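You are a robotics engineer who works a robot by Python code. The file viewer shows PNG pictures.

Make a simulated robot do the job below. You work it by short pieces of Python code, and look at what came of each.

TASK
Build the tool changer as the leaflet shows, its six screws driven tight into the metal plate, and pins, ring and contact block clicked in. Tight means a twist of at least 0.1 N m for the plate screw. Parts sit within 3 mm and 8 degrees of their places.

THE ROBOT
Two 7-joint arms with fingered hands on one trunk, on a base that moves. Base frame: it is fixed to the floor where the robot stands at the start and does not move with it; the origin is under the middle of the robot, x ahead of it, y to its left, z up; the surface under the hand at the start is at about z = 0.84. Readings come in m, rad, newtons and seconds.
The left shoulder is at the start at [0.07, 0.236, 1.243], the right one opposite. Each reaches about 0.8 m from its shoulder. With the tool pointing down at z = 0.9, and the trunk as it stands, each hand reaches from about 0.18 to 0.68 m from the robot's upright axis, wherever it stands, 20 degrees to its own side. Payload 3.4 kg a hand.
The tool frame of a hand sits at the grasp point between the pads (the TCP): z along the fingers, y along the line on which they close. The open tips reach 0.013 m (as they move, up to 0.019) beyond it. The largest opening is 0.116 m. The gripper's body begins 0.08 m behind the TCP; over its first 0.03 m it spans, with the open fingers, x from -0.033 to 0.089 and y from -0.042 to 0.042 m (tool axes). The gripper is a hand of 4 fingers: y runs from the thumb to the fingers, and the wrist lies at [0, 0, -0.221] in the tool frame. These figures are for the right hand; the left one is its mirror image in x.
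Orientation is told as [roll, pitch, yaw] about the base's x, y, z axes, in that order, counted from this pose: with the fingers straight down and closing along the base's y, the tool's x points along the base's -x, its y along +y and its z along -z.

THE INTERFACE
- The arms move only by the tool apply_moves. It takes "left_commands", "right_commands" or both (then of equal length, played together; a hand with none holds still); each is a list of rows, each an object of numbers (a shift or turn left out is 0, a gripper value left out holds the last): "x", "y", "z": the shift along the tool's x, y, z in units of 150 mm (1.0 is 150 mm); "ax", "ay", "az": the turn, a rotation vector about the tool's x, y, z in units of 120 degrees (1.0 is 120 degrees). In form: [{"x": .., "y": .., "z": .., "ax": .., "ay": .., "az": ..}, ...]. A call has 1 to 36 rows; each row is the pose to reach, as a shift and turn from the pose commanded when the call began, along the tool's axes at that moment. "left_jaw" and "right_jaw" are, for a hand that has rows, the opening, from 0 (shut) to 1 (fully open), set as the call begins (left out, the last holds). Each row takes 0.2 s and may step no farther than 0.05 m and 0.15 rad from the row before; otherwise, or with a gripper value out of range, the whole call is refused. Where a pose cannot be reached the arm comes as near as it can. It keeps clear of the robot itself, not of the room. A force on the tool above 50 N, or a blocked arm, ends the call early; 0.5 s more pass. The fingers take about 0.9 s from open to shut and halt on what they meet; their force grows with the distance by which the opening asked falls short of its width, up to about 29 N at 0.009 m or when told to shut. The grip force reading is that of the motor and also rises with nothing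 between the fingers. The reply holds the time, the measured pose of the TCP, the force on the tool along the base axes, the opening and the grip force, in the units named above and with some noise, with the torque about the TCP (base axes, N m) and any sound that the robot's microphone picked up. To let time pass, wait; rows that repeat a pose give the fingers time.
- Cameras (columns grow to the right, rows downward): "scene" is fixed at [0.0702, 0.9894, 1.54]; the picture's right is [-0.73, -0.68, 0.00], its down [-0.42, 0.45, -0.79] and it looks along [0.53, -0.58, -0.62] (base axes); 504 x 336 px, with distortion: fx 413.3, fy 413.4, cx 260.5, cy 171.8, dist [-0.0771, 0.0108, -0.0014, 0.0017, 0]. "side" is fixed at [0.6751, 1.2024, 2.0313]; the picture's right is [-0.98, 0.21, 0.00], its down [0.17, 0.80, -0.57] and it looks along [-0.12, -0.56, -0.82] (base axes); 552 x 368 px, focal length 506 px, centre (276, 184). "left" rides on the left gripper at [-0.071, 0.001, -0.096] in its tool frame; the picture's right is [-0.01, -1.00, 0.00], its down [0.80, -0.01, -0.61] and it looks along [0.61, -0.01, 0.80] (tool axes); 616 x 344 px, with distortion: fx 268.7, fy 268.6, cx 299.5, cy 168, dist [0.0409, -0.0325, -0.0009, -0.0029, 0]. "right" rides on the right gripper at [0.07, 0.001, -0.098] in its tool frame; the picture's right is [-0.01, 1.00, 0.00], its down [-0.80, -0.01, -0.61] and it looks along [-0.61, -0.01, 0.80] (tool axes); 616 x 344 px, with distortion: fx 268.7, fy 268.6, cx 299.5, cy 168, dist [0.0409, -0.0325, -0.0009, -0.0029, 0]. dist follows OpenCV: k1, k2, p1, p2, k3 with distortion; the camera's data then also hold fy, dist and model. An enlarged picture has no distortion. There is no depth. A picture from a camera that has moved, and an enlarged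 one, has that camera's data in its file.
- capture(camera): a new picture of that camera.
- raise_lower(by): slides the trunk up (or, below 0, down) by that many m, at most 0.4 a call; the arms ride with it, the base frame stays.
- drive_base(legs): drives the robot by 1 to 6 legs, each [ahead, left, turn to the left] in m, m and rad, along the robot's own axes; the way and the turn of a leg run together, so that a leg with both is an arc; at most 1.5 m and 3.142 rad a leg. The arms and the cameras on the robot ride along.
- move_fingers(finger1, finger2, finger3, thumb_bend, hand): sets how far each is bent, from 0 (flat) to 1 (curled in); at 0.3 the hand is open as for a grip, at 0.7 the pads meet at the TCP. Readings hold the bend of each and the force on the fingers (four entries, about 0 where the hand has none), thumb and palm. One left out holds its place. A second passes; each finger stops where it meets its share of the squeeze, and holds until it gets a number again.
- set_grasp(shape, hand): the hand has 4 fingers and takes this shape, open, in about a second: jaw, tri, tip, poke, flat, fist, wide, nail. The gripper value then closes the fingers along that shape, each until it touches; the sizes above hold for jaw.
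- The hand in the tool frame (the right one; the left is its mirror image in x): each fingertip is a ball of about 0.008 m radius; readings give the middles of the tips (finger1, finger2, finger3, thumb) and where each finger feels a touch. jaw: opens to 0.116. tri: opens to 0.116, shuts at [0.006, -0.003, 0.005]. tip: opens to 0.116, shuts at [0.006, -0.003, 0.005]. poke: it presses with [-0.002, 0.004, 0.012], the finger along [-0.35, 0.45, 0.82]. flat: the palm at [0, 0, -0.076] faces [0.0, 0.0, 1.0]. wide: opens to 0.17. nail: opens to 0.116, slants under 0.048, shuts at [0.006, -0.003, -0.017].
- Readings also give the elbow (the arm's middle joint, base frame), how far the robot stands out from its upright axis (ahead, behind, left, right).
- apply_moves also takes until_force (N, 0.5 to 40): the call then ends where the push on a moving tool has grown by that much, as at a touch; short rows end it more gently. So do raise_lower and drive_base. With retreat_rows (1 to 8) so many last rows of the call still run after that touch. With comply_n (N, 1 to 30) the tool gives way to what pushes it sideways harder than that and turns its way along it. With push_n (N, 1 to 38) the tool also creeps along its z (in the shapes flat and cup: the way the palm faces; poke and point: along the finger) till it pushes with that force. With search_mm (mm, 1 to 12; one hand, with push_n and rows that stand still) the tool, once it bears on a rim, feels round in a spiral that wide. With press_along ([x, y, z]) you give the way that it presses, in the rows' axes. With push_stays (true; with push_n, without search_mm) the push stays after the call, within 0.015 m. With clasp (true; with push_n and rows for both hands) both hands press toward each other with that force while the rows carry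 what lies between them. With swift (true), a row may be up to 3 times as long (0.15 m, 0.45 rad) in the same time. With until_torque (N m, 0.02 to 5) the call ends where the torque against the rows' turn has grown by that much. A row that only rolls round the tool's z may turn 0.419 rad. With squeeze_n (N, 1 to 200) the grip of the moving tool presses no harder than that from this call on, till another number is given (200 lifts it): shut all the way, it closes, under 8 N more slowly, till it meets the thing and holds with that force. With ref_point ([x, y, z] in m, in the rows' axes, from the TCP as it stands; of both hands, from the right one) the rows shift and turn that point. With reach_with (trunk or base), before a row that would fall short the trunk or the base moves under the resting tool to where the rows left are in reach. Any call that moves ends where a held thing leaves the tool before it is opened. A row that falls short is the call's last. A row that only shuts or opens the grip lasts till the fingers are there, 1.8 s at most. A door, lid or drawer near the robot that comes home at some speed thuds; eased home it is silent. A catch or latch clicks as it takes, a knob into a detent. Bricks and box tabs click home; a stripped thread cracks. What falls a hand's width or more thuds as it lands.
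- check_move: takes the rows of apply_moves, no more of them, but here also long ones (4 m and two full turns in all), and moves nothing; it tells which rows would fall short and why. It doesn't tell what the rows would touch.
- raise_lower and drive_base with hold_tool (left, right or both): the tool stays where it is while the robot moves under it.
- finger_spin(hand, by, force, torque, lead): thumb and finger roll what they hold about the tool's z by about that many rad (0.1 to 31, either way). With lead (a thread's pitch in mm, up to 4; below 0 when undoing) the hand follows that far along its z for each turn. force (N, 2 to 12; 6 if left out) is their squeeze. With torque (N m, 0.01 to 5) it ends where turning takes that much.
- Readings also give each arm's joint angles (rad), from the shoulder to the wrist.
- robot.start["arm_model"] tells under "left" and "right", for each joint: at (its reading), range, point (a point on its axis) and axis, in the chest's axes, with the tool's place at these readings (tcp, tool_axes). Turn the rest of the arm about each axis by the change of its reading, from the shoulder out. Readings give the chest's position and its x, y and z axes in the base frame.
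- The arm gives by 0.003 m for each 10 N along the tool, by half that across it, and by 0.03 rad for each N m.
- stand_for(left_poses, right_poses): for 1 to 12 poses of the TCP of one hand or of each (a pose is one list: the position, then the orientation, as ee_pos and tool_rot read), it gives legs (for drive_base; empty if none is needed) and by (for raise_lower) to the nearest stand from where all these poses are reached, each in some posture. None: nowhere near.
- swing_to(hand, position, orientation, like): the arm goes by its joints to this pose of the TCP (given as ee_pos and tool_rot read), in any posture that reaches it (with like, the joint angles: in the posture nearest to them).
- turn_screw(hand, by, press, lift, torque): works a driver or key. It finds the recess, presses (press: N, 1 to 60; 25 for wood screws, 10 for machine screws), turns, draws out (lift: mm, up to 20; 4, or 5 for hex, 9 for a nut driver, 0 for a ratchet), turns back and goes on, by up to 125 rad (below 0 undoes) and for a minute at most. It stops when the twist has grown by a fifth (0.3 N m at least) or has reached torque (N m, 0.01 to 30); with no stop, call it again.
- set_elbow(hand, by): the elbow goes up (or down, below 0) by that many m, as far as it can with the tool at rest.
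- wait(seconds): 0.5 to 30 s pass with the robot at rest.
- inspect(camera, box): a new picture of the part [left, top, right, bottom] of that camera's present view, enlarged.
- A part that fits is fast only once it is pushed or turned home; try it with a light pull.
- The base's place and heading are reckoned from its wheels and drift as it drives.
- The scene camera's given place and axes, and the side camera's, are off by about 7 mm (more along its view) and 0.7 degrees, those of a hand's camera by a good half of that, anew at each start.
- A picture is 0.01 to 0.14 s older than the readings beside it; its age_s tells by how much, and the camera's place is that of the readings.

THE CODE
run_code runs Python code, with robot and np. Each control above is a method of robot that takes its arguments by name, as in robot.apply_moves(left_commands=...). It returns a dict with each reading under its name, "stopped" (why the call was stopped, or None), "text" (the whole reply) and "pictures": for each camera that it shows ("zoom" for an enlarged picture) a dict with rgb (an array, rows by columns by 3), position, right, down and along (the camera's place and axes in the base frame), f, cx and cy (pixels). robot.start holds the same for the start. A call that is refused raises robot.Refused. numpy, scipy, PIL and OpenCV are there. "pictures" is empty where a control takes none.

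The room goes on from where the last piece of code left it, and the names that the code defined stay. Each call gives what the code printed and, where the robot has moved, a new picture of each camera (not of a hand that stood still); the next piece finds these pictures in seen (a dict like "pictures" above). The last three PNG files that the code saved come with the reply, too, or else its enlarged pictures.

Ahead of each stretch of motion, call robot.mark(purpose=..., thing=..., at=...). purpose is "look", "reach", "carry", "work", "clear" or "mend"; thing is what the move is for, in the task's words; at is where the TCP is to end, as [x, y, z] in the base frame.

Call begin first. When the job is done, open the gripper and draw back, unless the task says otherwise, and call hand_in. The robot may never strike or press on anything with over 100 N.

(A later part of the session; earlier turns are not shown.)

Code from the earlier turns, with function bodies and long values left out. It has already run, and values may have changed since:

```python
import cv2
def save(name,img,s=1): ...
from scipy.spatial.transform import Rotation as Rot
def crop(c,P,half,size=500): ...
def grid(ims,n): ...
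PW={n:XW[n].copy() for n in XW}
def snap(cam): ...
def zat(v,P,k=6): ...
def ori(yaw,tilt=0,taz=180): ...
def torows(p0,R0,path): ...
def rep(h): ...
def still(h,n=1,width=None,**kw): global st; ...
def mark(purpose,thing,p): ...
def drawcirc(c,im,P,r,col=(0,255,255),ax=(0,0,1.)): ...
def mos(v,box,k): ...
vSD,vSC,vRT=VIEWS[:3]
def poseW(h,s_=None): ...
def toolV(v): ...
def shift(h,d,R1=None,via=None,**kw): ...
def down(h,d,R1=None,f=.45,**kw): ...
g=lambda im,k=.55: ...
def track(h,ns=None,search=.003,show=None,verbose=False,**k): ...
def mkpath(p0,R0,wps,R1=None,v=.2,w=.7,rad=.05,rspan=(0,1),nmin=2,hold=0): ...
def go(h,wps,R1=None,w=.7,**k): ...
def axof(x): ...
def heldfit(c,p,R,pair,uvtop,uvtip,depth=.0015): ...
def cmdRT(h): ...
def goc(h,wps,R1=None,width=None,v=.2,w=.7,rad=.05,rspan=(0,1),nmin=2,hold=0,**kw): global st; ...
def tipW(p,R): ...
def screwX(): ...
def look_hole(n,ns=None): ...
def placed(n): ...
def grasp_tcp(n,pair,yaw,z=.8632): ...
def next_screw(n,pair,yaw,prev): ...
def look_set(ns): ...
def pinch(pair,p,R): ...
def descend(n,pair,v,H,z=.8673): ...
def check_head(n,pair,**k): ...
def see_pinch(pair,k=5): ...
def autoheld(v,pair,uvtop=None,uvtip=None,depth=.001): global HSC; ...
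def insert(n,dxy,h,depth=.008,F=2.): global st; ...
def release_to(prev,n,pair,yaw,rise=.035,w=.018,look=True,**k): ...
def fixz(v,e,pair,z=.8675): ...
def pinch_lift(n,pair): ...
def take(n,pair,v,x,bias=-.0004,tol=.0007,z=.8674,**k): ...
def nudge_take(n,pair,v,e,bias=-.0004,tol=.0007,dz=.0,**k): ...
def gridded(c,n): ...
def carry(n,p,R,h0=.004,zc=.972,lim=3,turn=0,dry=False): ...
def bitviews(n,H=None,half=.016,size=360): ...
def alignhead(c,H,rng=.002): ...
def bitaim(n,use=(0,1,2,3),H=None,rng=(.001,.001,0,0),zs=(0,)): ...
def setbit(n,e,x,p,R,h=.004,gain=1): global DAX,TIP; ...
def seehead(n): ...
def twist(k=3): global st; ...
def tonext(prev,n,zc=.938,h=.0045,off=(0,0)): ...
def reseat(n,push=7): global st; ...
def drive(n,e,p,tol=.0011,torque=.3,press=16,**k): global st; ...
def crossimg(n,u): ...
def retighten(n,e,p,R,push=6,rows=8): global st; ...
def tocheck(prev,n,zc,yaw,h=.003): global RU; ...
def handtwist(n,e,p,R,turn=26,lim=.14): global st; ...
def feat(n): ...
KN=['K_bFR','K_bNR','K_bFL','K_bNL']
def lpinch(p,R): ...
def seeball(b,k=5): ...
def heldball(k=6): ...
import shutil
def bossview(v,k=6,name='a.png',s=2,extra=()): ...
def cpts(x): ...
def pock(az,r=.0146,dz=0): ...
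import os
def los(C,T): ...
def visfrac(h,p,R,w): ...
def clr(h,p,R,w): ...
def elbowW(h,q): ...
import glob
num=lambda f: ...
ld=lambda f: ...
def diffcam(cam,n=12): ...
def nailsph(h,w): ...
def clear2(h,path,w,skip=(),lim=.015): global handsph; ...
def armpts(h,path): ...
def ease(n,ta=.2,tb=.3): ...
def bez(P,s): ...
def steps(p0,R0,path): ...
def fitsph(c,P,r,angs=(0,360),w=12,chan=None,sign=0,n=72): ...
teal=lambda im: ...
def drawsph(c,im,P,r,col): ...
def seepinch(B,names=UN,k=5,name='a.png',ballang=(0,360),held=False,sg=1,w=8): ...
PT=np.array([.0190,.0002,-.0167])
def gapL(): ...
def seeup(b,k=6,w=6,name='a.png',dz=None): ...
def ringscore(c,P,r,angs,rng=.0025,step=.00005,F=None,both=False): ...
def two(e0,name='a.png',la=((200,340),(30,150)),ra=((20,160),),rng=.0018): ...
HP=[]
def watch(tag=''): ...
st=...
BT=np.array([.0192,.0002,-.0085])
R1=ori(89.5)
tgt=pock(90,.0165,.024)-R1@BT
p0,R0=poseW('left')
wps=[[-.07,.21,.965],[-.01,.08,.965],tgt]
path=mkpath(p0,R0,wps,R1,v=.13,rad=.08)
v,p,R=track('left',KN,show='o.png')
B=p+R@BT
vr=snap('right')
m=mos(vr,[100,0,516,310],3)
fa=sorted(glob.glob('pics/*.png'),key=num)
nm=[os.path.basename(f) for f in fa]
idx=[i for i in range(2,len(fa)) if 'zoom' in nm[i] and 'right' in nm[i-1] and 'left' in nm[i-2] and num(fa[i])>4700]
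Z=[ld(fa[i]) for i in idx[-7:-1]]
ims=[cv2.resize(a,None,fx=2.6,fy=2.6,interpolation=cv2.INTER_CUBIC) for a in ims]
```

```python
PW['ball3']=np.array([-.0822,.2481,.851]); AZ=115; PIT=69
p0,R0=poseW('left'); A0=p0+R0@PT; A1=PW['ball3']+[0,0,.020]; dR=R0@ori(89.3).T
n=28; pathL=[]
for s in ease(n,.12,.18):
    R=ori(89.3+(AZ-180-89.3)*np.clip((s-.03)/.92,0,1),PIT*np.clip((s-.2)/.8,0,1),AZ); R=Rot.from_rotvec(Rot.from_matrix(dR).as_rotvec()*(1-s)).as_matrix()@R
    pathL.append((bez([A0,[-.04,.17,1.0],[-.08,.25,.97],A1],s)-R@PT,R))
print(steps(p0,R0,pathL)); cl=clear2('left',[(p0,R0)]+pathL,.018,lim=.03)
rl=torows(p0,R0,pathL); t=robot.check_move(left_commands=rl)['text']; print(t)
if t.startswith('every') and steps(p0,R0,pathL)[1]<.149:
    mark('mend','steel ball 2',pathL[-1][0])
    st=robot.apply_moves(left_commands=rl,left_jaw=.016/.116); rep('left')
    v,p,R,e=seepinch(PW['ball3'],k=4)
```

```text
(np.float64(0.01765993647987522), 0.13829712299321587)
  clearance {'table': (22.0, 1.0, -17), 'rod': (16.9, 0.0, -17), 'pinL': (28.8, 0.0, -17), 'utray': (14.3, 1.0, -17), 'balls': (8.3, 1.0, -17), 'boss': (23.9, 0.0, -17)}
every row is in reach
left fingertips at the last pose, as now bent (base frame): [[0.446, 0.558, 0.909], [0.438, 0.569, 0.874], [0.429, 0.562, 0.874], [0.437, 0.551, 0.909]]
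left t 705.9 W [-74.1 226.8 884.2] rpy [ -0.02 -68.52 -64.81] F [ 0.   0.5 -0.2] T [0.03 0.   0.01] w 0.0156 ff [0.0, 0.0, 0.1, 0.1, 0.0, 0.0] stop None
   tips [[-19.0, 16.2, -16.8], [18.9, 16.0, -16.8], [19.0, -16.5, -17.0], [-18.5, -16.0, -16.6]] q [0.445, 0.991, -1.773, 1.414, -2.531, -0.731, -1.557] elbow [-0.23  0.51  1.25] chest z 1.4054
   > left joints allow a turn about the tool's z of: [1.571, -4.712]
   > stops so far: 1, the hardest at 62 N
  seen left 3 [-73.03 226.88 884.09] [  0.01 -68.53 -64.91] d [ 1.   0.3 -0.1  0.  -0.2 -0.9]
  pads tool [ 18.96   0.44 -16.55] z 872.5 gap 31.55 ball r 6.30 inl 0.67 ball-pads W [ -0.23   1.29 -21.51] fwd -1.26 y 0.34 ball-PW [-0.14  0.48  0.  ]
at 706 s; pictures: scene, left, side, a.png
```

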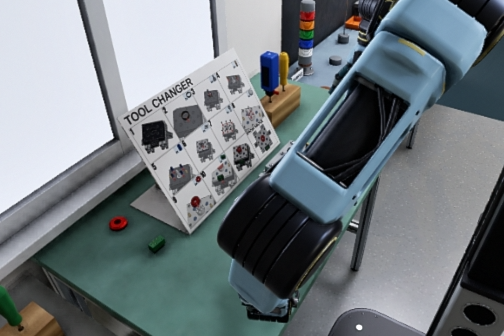

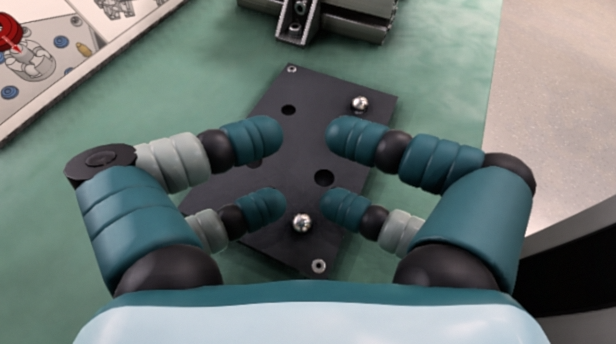

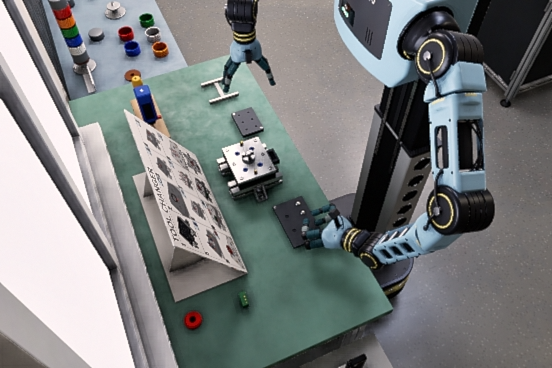

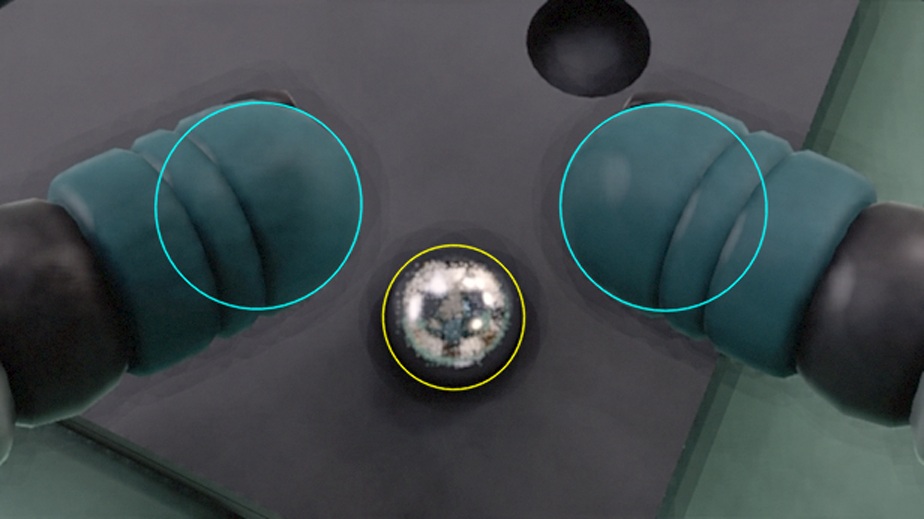

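```python
d=np.r_[e[:2],e[2]+.0055]; mark('reach','steel ball 2',p+d)
down('left',d,v=.05,width=.013)
def twoP(d=.0045,**k):
    p,R=poseW('left'); e,R=two(R.T@np.array([0,0,-d]),**k); eW=R@e; fw=np.cross(R[:,1],[0,0,1.]); fw*=np.sign(fw@R[:,2])
    print('  W',np.round(eW*1000,2),'fwd %.2f y %.2f down %.2f'%(eW@fw*1000,e[1]*1000,-eW[2]*1000)); return eW,R
eW,R=twoP(.0055)
```

```text
left t 707.0 W [-72.2 229.3 868.5] rpy [  0.23 -68.66 -65.21] F [ 0.7 -0.1 -0.1] T [-0.04 -0.03  0.04] w 0.0129 ff [0.0, 0.2, 0.1, 0.0, 0.0, 0.0] stop None
   tips [[-18.6, 13.7, -16.8], [18.4, 13.8, -17.0], [19.3, -14.8, -17.2], [-19.5, -14.5, -16.6]] q [0.429, 0.935, -1.778, 1.312, -2.538, -0.778, -1.541] elbow [-0.23  0.5   1.23] chest z 1.4054
   > left joints allow a turn about the tool's z of: [1.571, -4.712]
   > stops so far: 1, the hardest at 62 N
  ball in pinch (tool) [ 5.52 -0.32  3.99] gap 28.92 up l -0.39 r -5.92
  W [ 0.44 -1.67 -6.6 ] fwd 1.70 y -0.32 down 6.60
at 707 s; pictures: scene, left, side, a.png
```

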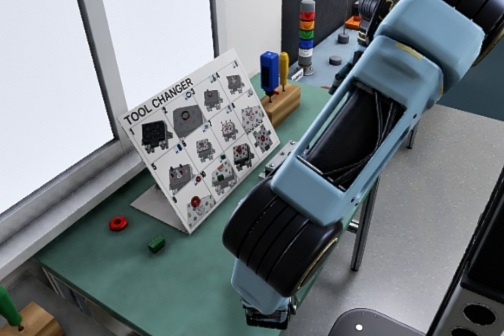

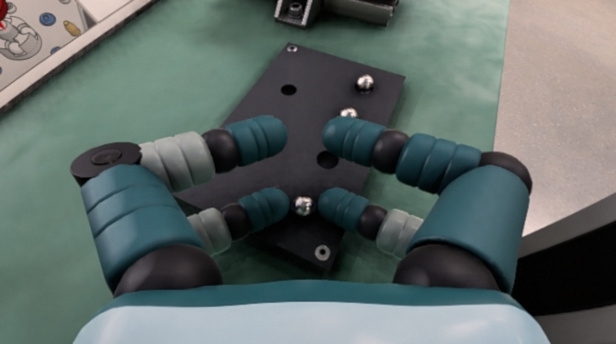

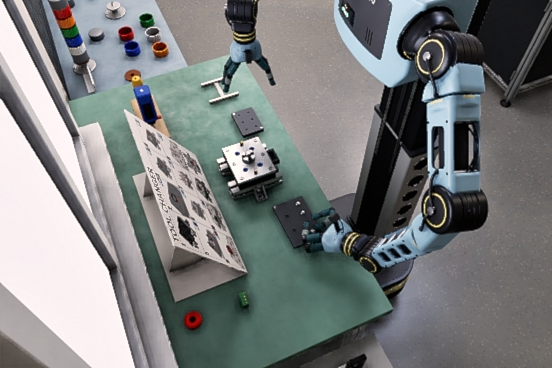

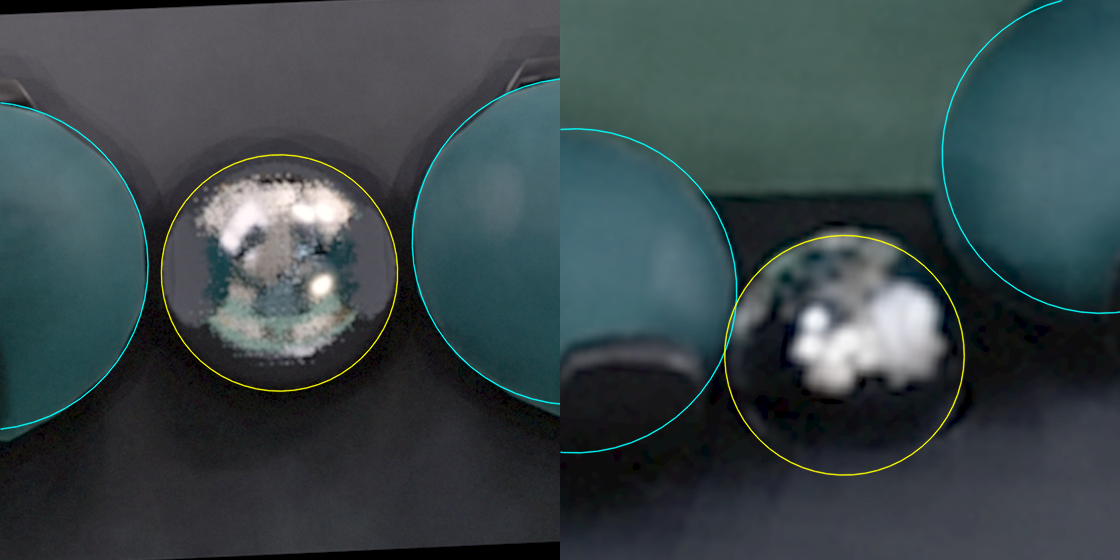

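```python
fw=np.array([np.cos(np.radians(AZ+180)),np.sin(np.radians(AZ+180)),0]); sd=np.array([np.cos(np.radians(AZ-90)),np.sin(np.radians(AZ-90)),0])
p,R=poseW('left'); d=eW*np.array([.9,.9,0]); mark('reach','steel ball 2',p+d-[0,0,.002])
path=[(p+d-[0,0,z],R) for z in(.0005,.002,.004,.0057,.0057,.0057)]
st=robot.apply_moves(left_commands=torows(p,R,path)); rep('left')
eW,R=twoP(.0043)
```

```text
left t 708.3 W [-72.9 227.5 867. ] rpy [  0.81 -68.37 -65.67] F [ 0.5  0.5 16.8] T [0.26 0.13 0.01] w 0.0134 ff [0.0, 7.8, 9.1, 0.1, 0.0, 0.0] stop None
   tips [[-18.6, 13.7, -16.8], [19.3, 14.3, -18.4], [18.5, -14.8, -17.6], [-19.5, -14.5, -16.6]] q [0.429, 0.927, -1.775, 1.309, -2.534, -0.771, -1.543] elbow [-0.23  0.5   1.23] chest z 1.4066
   > left_mean force: [0.49, 0.57, 15.33]
   > left_touch: [-, [0.023, 0.0118, -0.0088], [0.0229, -0.0128, -0.0082], -]
   > right_mean force: [0.33, -0.03, 0.21]
   > left joints allow a turn about the tool's z of: [1.571, -4.712]
   > stops so far: 1, the hardest at 62 N
  ball in pinch (tool) [5.66 0.07 1.73] gap 28.82 up l -1.08 r -4.44
  W [-0.11  0.48 -5.89] fwd -0.48 y 0.07 down 5.89
at 708 s; pictures: scene, side, a.png
```

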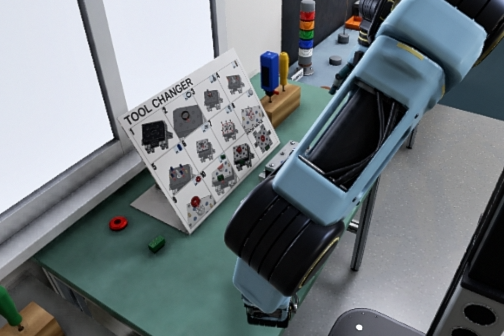

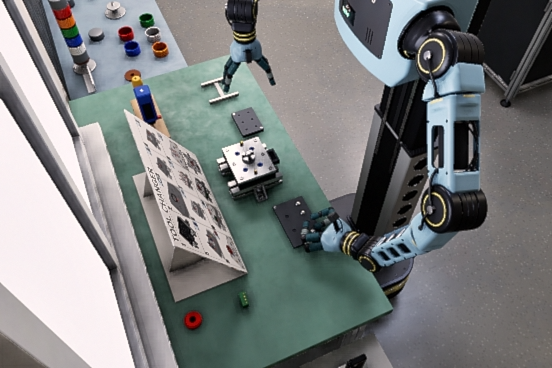

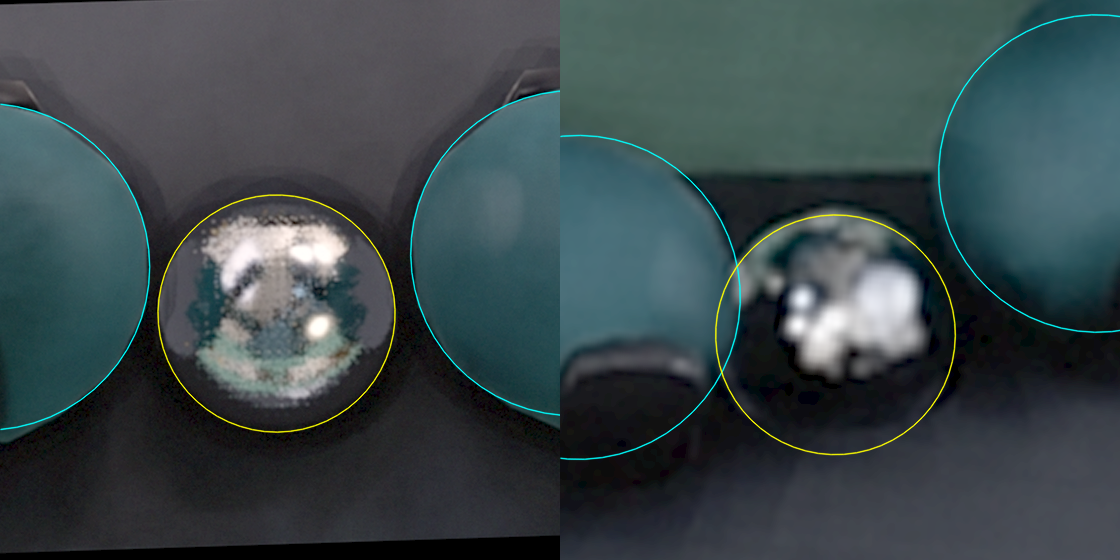

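```python
mark('work','steel ball 2',poseW('left')[0])
shift('left',[0,0,.0018]-fw*.0003,nmin=1,hold=4,width=0,squeeze_n=5)
for i in range(3):
    if st['left_finger_force']>4.2: break
    st=robot.wait(seconds=.5); rep('left')
print(st['left_finger_force'])
def watchP(tag=''):
    vl=snap('left'); p,R=toolV(vl); vr=snap('right'); mid=p+R@PT; ims=[]; T=np.array(st['left_fingertips'])[[1,2]]
    for v in(vl,vr):
        c=zat(v,mid+R@np.array([.002,0,.001]),6)
        if v is vr: c['rgb']=np.mean([c['rgb']]+[zat(v,mid+R@np.array([.002,0,.001]),6)['rgb'] for i in range(2)],0).astype(np.uint8)
        a=mid-c['position']; a/=np.linalg.norm(a); e1=np.cross(a,[0,0,1.]); out=[]
        for t in T:
            Pp=p+R@np.array([PT[0],t[1],PT[2]]); left=(Pp-mid)@e1<0; out.append(ringscore(c,Pp,.008,[(-70,100)] if left else [(80,250)],.0035 if v is vr else .002,F=teal))
        m=(out[0]+out[1])/2; cc=crop(c,m,.011,440); im=g(cc['rgb'],.5)
        if v is vl: gap=np.linalg.norm(out[0]-out[1])
        for k in(100,220,340): im[k,::6]=(255,0,255)
        im[::6,220]=(255,0,255); ims.append(im)
    im=np.vstack(ims); cv2.putText(im,'%s t=%.1f g%.2f'%(tag,st['t'],gap*1000),(3,18),0,.6,(255,255,0),2); HP.append(im); save('a.png',np.hstack(HP[-4:])); return gap
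HP=[]; watchP('shut')
```

```text
left t 709.8 W [-72.6 226.5 867.1] rpy [  0.16 -68.5  -65.01] F [ 0.6  0.3 10. ] T [ 0.16  0.03 -0.02] w 0.0009 ff [0.0, 9.3, 7.8, 0.0, 0.1, 0.1] stop None
   tips [[-18.9, 6.7, -18.2], [19.0, 11.2, -18.0], [18.7, -9.8, -17.6], [-18.7, -6.2, -17.8]] q [0.429, 0.929, -1.775, 1.311, -2.534, -0.77, -1.543] elbow [-0.22  0.5   1.23] chest z 1.4069
   > left_mean force: [0.5, 0.15, 10.07]
   > left_touch: [-, [0.022, 0.0058, -0.0131], [0.0228, -0.0064, -0.0144], -]
   > right_mean force: [-0.01, -0.19, 0.36]
   > left joints allow a turn about the tool's z of: [1.571, -4.712]
   > stops so far: 1, the hardest at 62 N
4.6
at 710 s; pictures: scene, left, side, a.png
```

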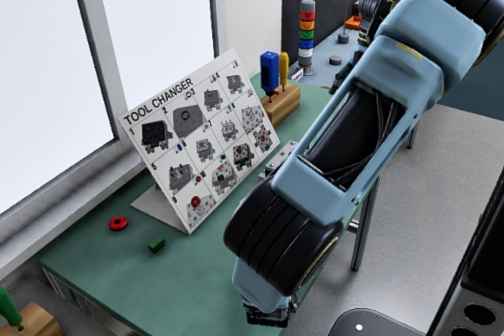

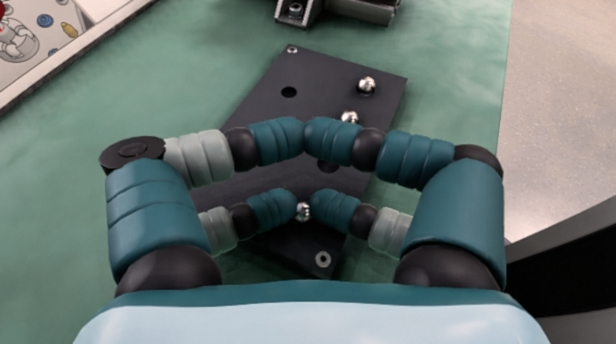

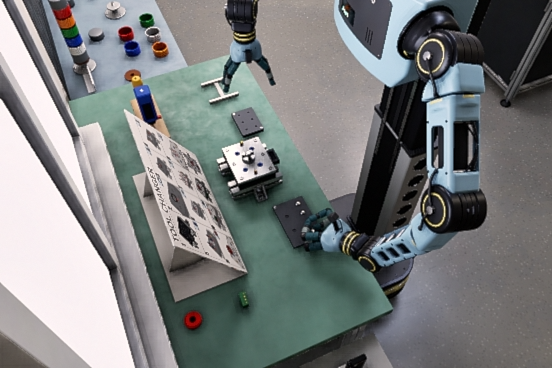

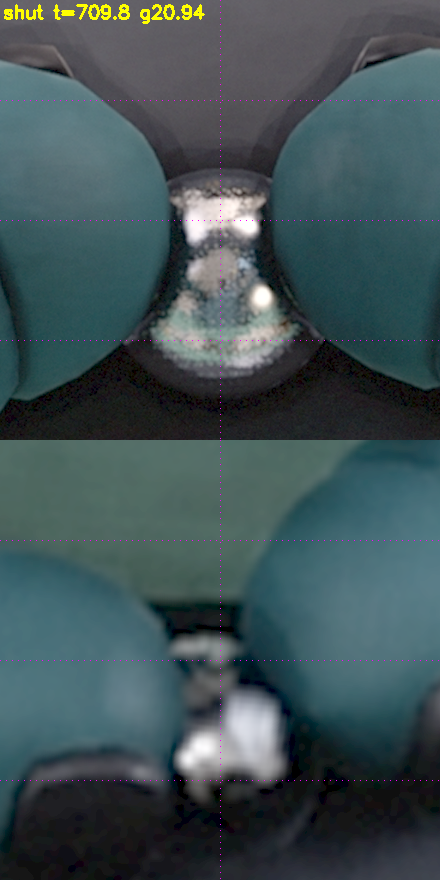

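```python
p,R=poseW('left'); mark('mend','steel ball 2',p-fw*.009)
path=[(p+x,R) for x in([0,0,.002],[0,0,.0038],np.array([0,0,.004])-fw*.004,np.array([0,0,.004])-fw*.0085,np.array([0,0,.0037])-fw*.009)]
st=robot.apply_moves(left_commands=torows(p,R,path),left_jaw=.012/.116); rep('left')
def twoW(eW,**k):
    p,R=poseW('left'); e,R=two(R.T@np.array(eW),**k); eW=R@e; fw=np.cross(R[:,1],[0,0,1.]); fw*=np.sign(fw@R[:,2])
    print('  W',np.round(eW*1000,2),'fwd %.2f y %.2f down %.2f'%(eW@fw*1000,e[1]*1000,-eW[2]*1000)); return eW,R
eW,R=twoW(fw*.0078-[0,0,.0065],rng=.0025)
```

```text
left t 711.1 W [-76.1 235.2 868.4] rpy [  0.35 -68.55 -65.26] F [ 0.2 -0.1 -0.8] T [-0.01  0.   -0.03] w 0.0117 ff [0.0, 0.0, 0.0, 0.1, 0.1, 0.1] stop None
   tips [[-19.4, 13.8, -18.2], [19.1, 14.3, -17.4], [18.2, -14.2, -18.7], [-19.5, -14.2, -16.7]] q [0.422, 0.946, -1.778, 1.316, -2.539, -0.787, -1.545] elbow [-0.23  0.5   1.24] chest z 1.4052
   > left joints allow a turn about the tool's z of: [1.571, -4.712]
   > stops so far: 1, the hardest at 62 N
  ball in pinch (tool) [3.34 0.95 9.44] gap 28.57 up l 1.75 r -7.80
  W [ 4.07 -6.45 -6.55] fwd 7.56 y 0.95 down 6.55
at 711 s; pictures: scene, left, side, a.png
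```

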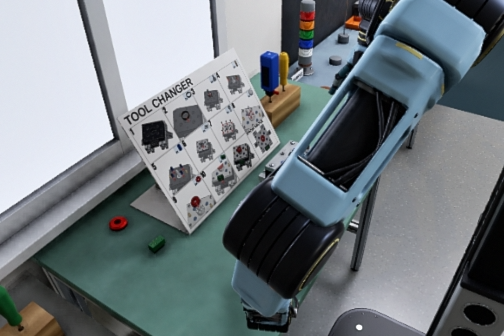

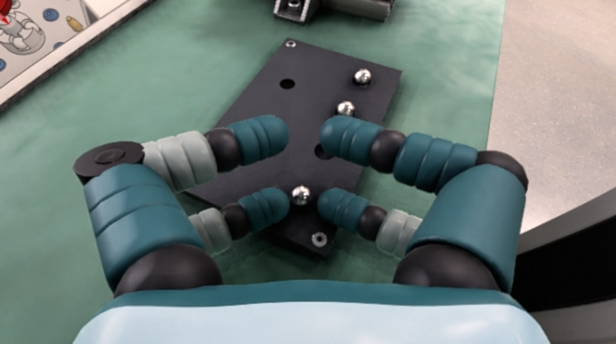

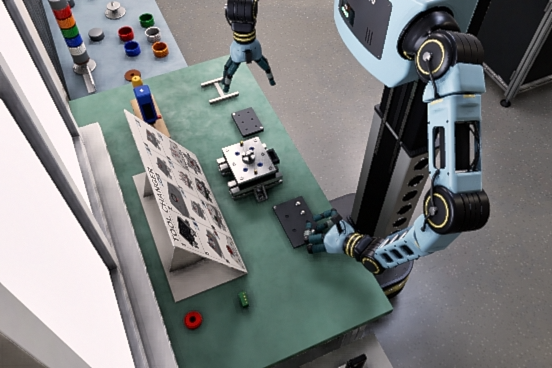

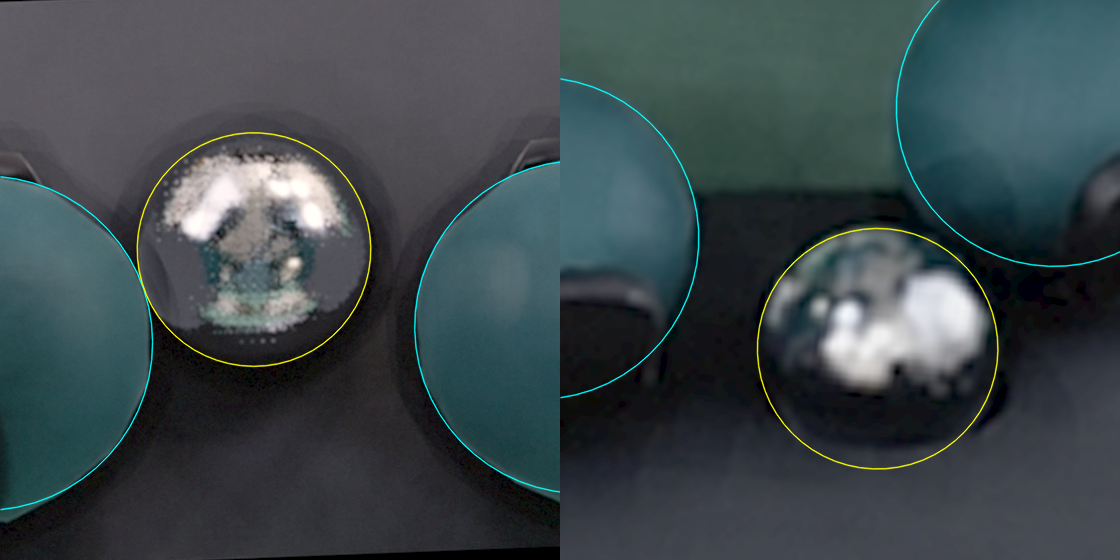

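```python
p,R=poseW('left'); d=R[:,1]*.0009+[0,0,-.0011]-fw*.0002; mark('reach','steel ball 2',p+d)
shift('left',d,nmin=1,hold=4,width=0,squeeze_n=4)
for i in range(3):
    if st['left_finger_force']>3.3: break
    st=robot.wait(seconds=.5); rep('left')
print(st['left_finger_force']); HP=[]; watchP('nail')
```

```text
left t 712.1 W [-75.6 236.1 867.9] rpy [  0.22 -68.46 -65.11] F [-0.9  1.2  3. ] T [0.05 0.05 0.03] w 0.0003 ff [0.1, 4.1, 4.9, 0.0, 0.1, 0.1] stop None
   tips [[-19.1, 6.6, -16.5], [19.4, 7.9, -17.5], [19.3, -9.5, -16.5], [-18.9, -5.0, -16.7]] q [0.426, 0.944, -1.782, 1.307, -2.541, -0.791, -1.536] elbow [-0.23  0.5   1.24] chest z 1.4052
   > left_mean force: [-0.63, 0.25, 2.69]
   > left_touch: [-, [0.0212, 0.0048, -0.0085], [0.0214, -0.0052, -0.009], -]
   > right_mean force: [-0.41, -0.08, 0.02]
   > left joints allow a turn about the tool's z of: [1.571, -4.712]
   > stops so far: 1, the hardest at 62 N
4.2
at 713 s; pictures: scene, left, side, a.png
```

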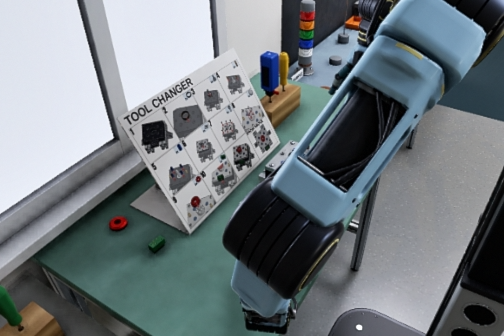

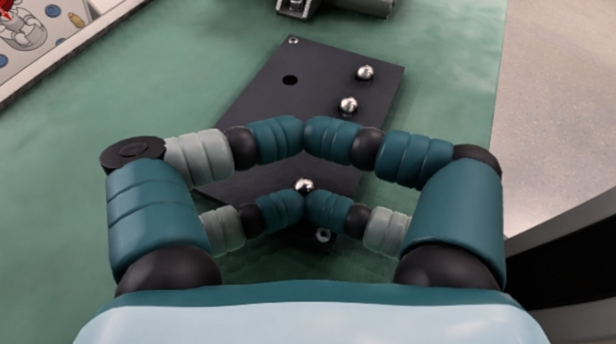

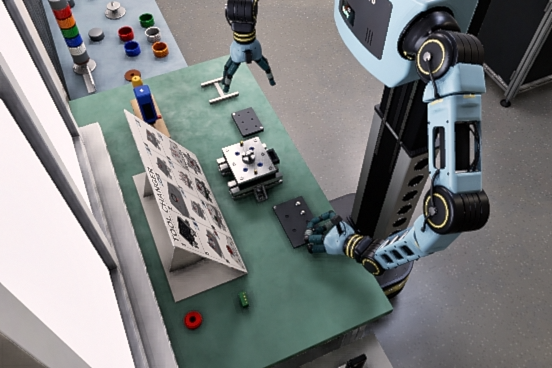

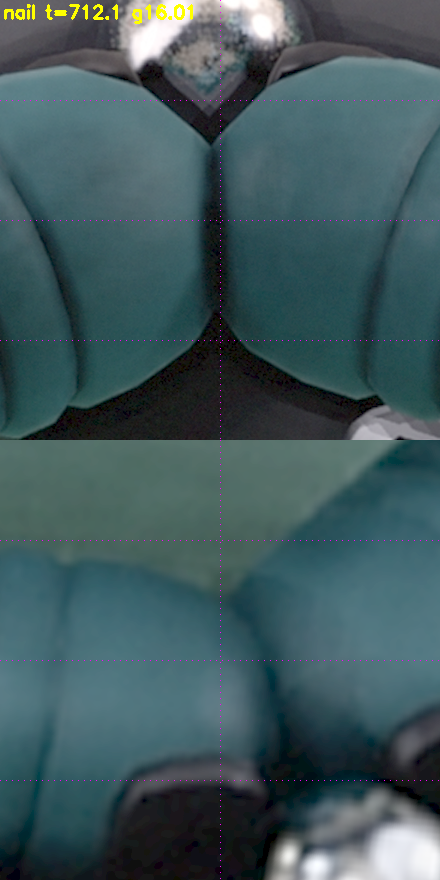

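```python
vl=snap('left'); p,R=toolV(vl); mid=p+R@PT; c=zat(vl,mid+fw*.010-[0,0,.005],5); save('a.png',g(c['rgb'],.55),2)
vr=snap('right'); cr=zat(vr,PW['ball3']+[0,0,.005],6); cc=crop(cr,PW['ball3']+[0,0,.003],.03,700); im=g(cc['rgb'],.5); drawcirc(cc,im,np.r_[PW['ball3'][:2],.8482],.0062); save('b.png',im)
print(robot.capture(camera='left')['text'][:600])
```

```text
taken
at 713 s; pictures: a.png, b.png
```

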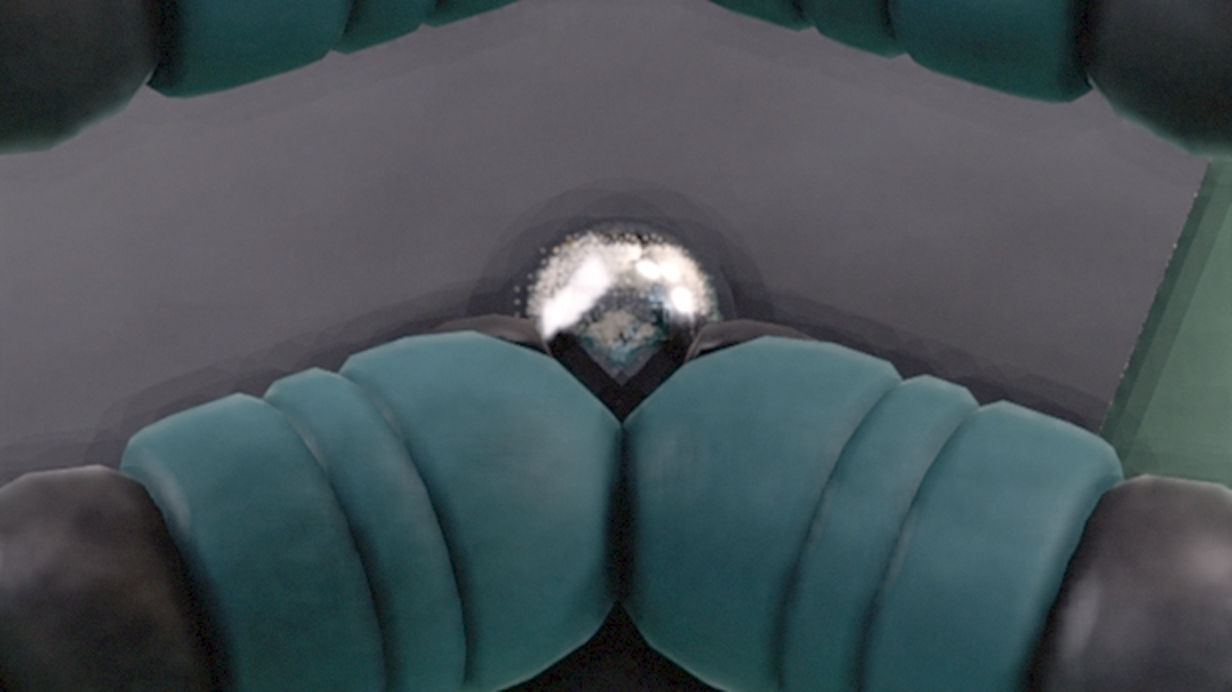

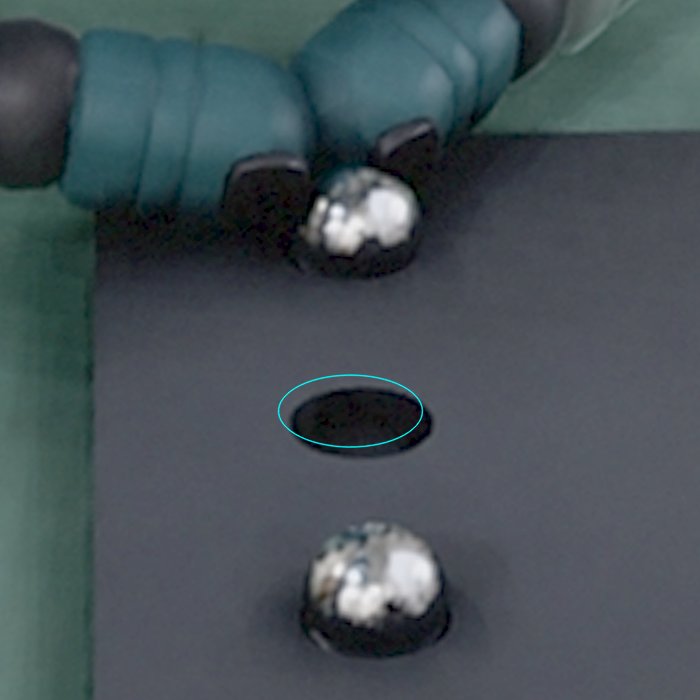

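```python
HOLE={i:np.array([-.0821,v_,.851]) for i,v_ in zip((1,2,3,4),(.1523,.1843,.2163,.2483))}
p0,R0=poseW('left'); A0=p0+R0@PT; A1=HOLE[4]+[0,0,.014]; dR=R0@ori(AZ-180,68.5,AZ).T
n=27; pathL=[]
for s in ease(n,.12,.18):
    R=ori(AZ-180+(89.5-AZ+180)*np.clip((s-.05)/.9,0,1),68.5*np.clip(1-s/.9,0,1),AZ); R=Rot.from_rotvec(Rot.from_matrix(dR).as_rotvec()*(1-s)).as_matrix()@R
    pathL.append((bez([A0,A0+[0,0,.05],A1+[0,0,.04],A1],s)-R@PT,R))
print(steps(p0,R0,pathL)); clear2('left',pathL[3:-3],.018,lim=.03)
rl=torows(p0,R0,pathL); t=robot.check_move(left_commands=rl)['text']; print(t)
if t.startswith('every') and steps(p0,R0,pathL)[1]<.149:
    mark('mend','steel ball 2',pathL[-1][0])
    st=robot.apply_moves(left_commands=rl,left_jaw=.013/.116); rep('left')
    p,R=poseW('left'); e,R=two(R.T@(HOLE[4]-p-R@PT),rng=.0025)
```

```text
(np.float64(0.0046093954749364075), 0.14279359632993807)
Traceback (most recent call last):
  File "code316", line 7, in <module>
    print(steps(p0,R0,pathL)); clear2('left',pathL[3:-3],.018,lim=.03)
                               ~~~~~~^^^^^^^^^^^^^^^^^^^^^^^^^^^^^^^^^
  File "code291", line 14, in clear2
    try: return clearance(h,path,w,skip,lim=lim)
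                ~~~~~~~~~^^^^^^^^^^^^^^^^^^^^^^^
  File "code62", line 38, in clearance
    d=f(P)-S[:,3]; i,j=np.unravel_index(d.argmin(),d.shape)
      ~^^^
  File "code238", line 2, in <lambda>
    for n in HOLE: OBS['p'+n]=lambda P,n=n:sdcyl(P,HOLE[n],.0055,.917,.9225)
                                                   ~~~~^^^
KeyError: 'NL'
at 713 s; pictures: none, as the robot has not moved
```

```python
BH=HOLE; HOLE={a+b:np.array([u_,v_]) for a,u_ in(('N',-.043),('F',.043)) for b,v_ in(('R',-.054),('M',0),('L',.054))}
clear2('left',pathL[3:-3],.018,lim=.03)
rl=torows(p0,R0,pathL); t=robot.check_move(left_commands=rl)['text']; print(t)
if t.startswith('every') and steps(p0,R0,pathL)[1]<.149:
    mark('mend','steel ball 2',pathL[-1][0])
    st=robot.apply_moves(left_commands=rl,left_jaw=.013/.116); rep('left')
    p,R=poseW('left'); e,R=two(R.T@(BH[4]-p-R@PT),rng=.0025)
```

```text
clearance {'table': (18.4, 0.0, -17), 'utray': (10.7, 0.0, -17), 'balls': (7.4, 0.0, -17)}
every row is in reach
left fingertips at the last pose, as now bent (base frame): [[0.421, 0.6, 0.865], [0.429, 0.563, 0.867], [0.443, 0.566, 0.867], [0.434, 0.603, 0.866]]
left t 718.4 W [-82.5 266.7 847.1] rpy [-0.06  0.06 89.47] F [-0.2 -0.2 -0.2] T [-0.    0.    0.01] w 0.0134 ff [0.0, 0.0, 0.0, 0.0, 0.0, 0.0] stop None
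   tips [[-19.6, 15.3, -16.9], [18.6, 15.0, -17.4], [19.0, -13.7, -17.2], [-19.4, -14.5, -18.3]] q [0.202, 0.843, -1.117, 1.81, -2.562, 1.159, 0.977] elbow [-0.24  0.48  1.21] chest z 1.4057
   > left joints allow a turn about the tool's z of: [4.712, -2.443]
   > stops so far: 1, the hardest at 62 N
  ball in pinch (tool) [-0.58 -0.96 13.67] gap 29.22 up l -7.06 r -10.62
at 718 s; pictures: scene, left, side, a.png
```

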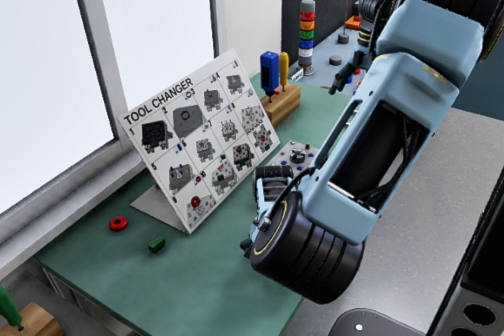

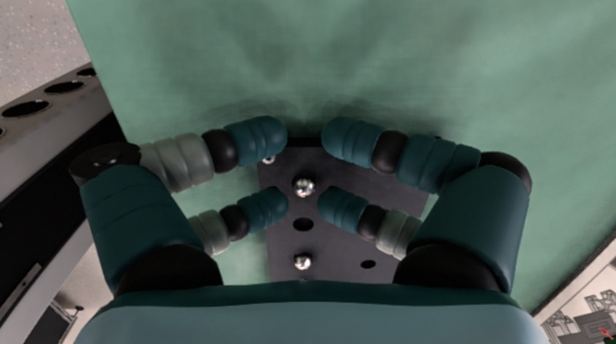

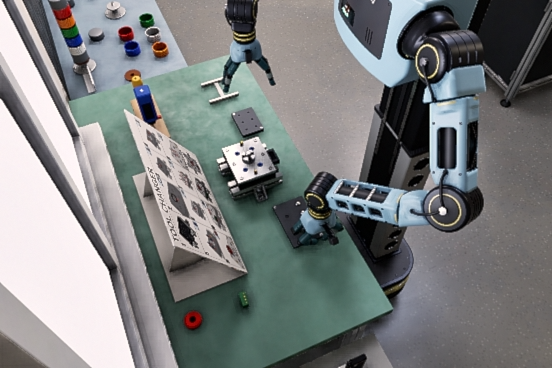

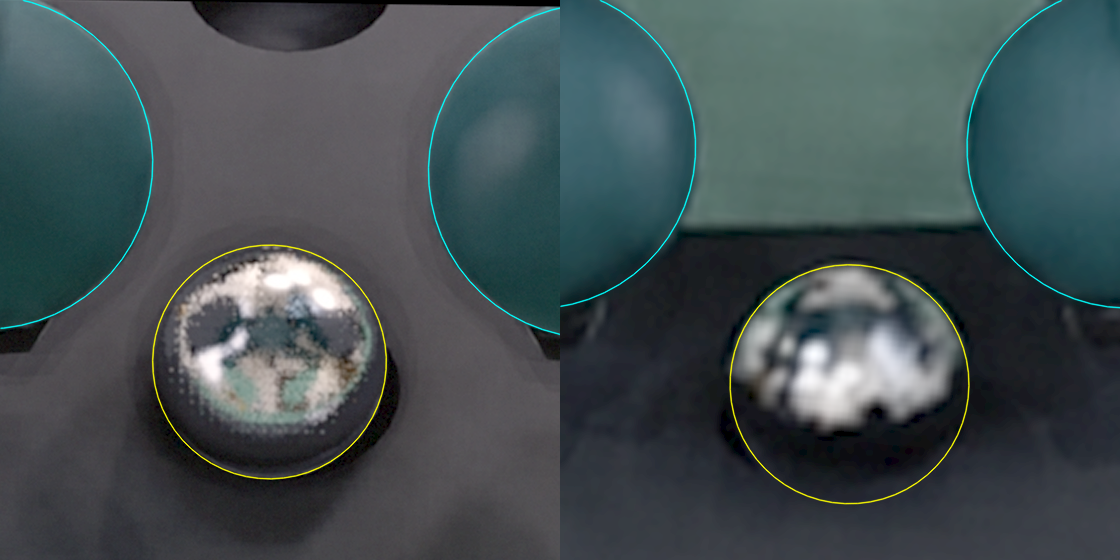

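```python
d=R@(e-np.array([0,0,.0070])); p,_=poseW('left'); mark('reach','steel ball 2',p+d)
down('left',d,v=.04)
e,R=two([0,0,.0074])
```

```text
left t 719.3 W [-81.  266.8 840.5] rpy [ 0.01  0.11 89.37] F [ 0.3  0.2 -0.8] T [ 0.01 -0.01 -0.01] w 0.0134 ff [0.1, 0.1, 0.1, 0.0, 0.0, 0.0] stop None
   tips [[-19.6, 15.3, -16.9], [18.6, 15.0, -17.4], [19.0, -13.7, -17.2], [-19.4, -14.5, -18.3]] q [0.206, 0.827, -1.121, 1.78, -2.566, 1.147, 0.967] elbow [-0.24  0.48  1.21] chest z 1.4057
   > left joints allow a turn about the tool's z of: [4.712, -2.443]
   > stops so far: 1, the hardest at 62 N
  ball in pinch (tool) [-0.96  0.72  7.74] gap 29.13 up l -4.37 r -5.69
at 719 s; pictures: scene, left, side, a.png
```

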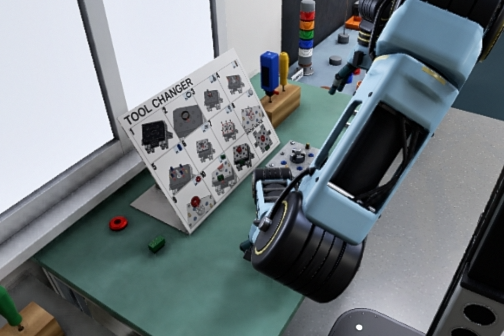

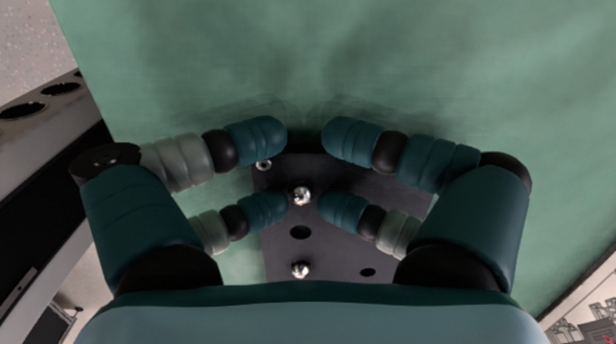

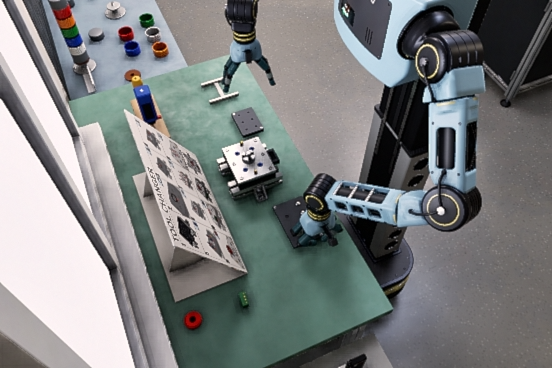

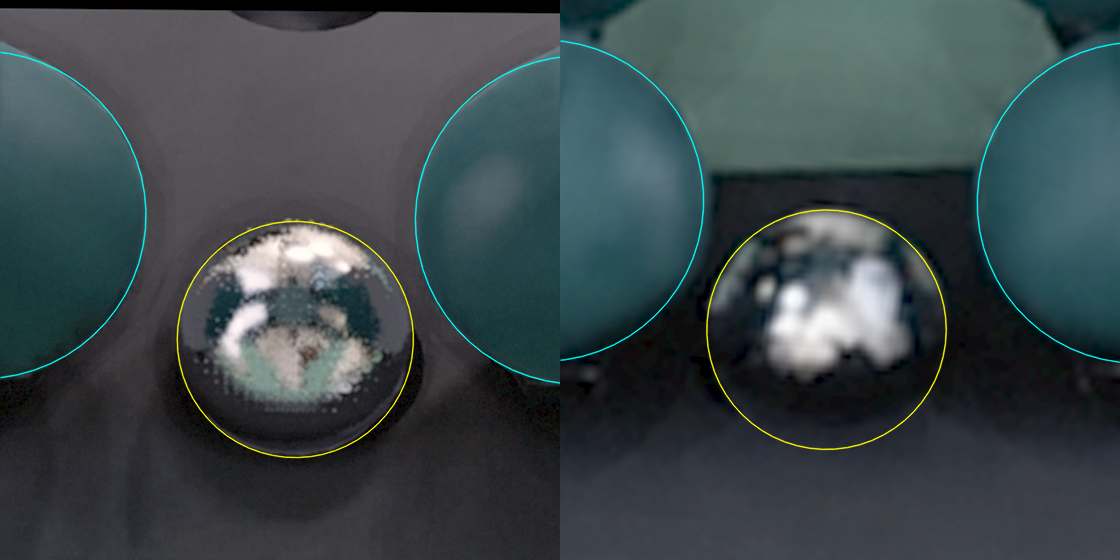

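```python
d=R@np.array([-.00085,.0005,.0005]); p,_=poseW('left'); mark('reach','steel ball 2',p+d)
shift('left',d,nmin=1)
e,R=two([0,0,.0074],name='b.png')
def shut(sq,n=2,tmax=4):
    global st
    still('left',n,0,squeeze_n=sq)
    for i in range(int(tmax*2)):
        if st['left_finger_force']>.85*sq: break
        st=robot.wait(seconds=.5)
    rep('left'); print('  motor',st['left_finger_force'])
if abs(e[0])<.00045:
    mark('work','steel ball 2',p+d); shut(15); HP=[]; watch('shut')
```

```text
left t 719.7 W [-80.2 268.2 840. ] rpy [-0.01  0.25 89.39] F [0.8 0.4 0.3] T [0.02 0.01 0.06] w 0.0134 ff [0.0, 0.0, 0.1, 0.0, 0.1, 0.0] stop None
   tips [[-19.6, 15.3, -16.9], [18.6, 15.0, -17.4], [19.0, -13.7, -17.2], [-19.4, -14.5, -18.3]] q [0.204, 0.831, -1.119, 1.78, -2.564, 1.143, 0.965] elbow [-0.25  0.48  1.21] chest z 1.4057
   > left joints allow a turn about the tool's z of: [4.712, -2.443]
   > stops so far: 1, the hardest at 62 N
  ball in pinch (tool) [0.37 0.75 7.48] gap 29.18 up l -3.56 r -6.06
left t 721.1 W [-81.1 267.  841.4] rpy [ 0.03  0.11 89.44] F [ 0.6 -0.2  3.2] T [-0.1   0.01 -0.  ] w 0.0 ff [0.1, 6.4, 6.5, 0.0, 0.0, 0.0] stop None
   tips [[-19.0, 6.5, -17.9], [18.7, 9.3, -16.8], [19.3, -8.5, -17.0], [-18.4, -6.0, -17.9]] q [0.204, 0.833, -1.119, 1.784, -2.562, 1.143, 0.965] elbow [-0.24  0.48  1.21] chest z 1.4066
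   > left_mean force: [-0.24, 0.16, 1.11]
   > left_touch: [-, [0.0188, 0.0069, -0.0103], [0.019, -0.005, -0.0112], -]
   > right_mean force: [-0.02, 0.2, -0.07]
   > left joints allow a turn about the tool's z of: [4.712, -2.443]
   > stops so far: 1, the hardest at 62 N
left t 722.1 W [-81.  267.  841.5] rpy [ 0.04  0.14 89.44] F [-0.1  1.4  2.8] T [-0.05  0.02 -0.01] w 0.0 ff [0.0, 13.1, 13.0, 0.0, 0.2, 0.0] stop None
   tips [[-18.6, 5.4, -19.0], [18.7, 9.3, -16.8], [19.3, -8.5, -17.0], [-19.9, -5.0, -18.7]] q [0.204, 0.833, -1.119, 1.784, -2.56, 1.143, 0.965] elbow [-0.24  0.48  1.21] chest z 1.4065
   > left_mean force: [-0.27, 0.19, 2.82]
   > left_touch: [-, [0.02, 0.0061, -0.0093], [0.0196, -0.0052, -0.0095], -]
   > right_mean force: [0.29, -0.11, 0.28]
   > stops so far: 1, the hardest at 62 N
  motor 14.9
at 722 s; pictures: scene, left, side, b.png, a.png
```

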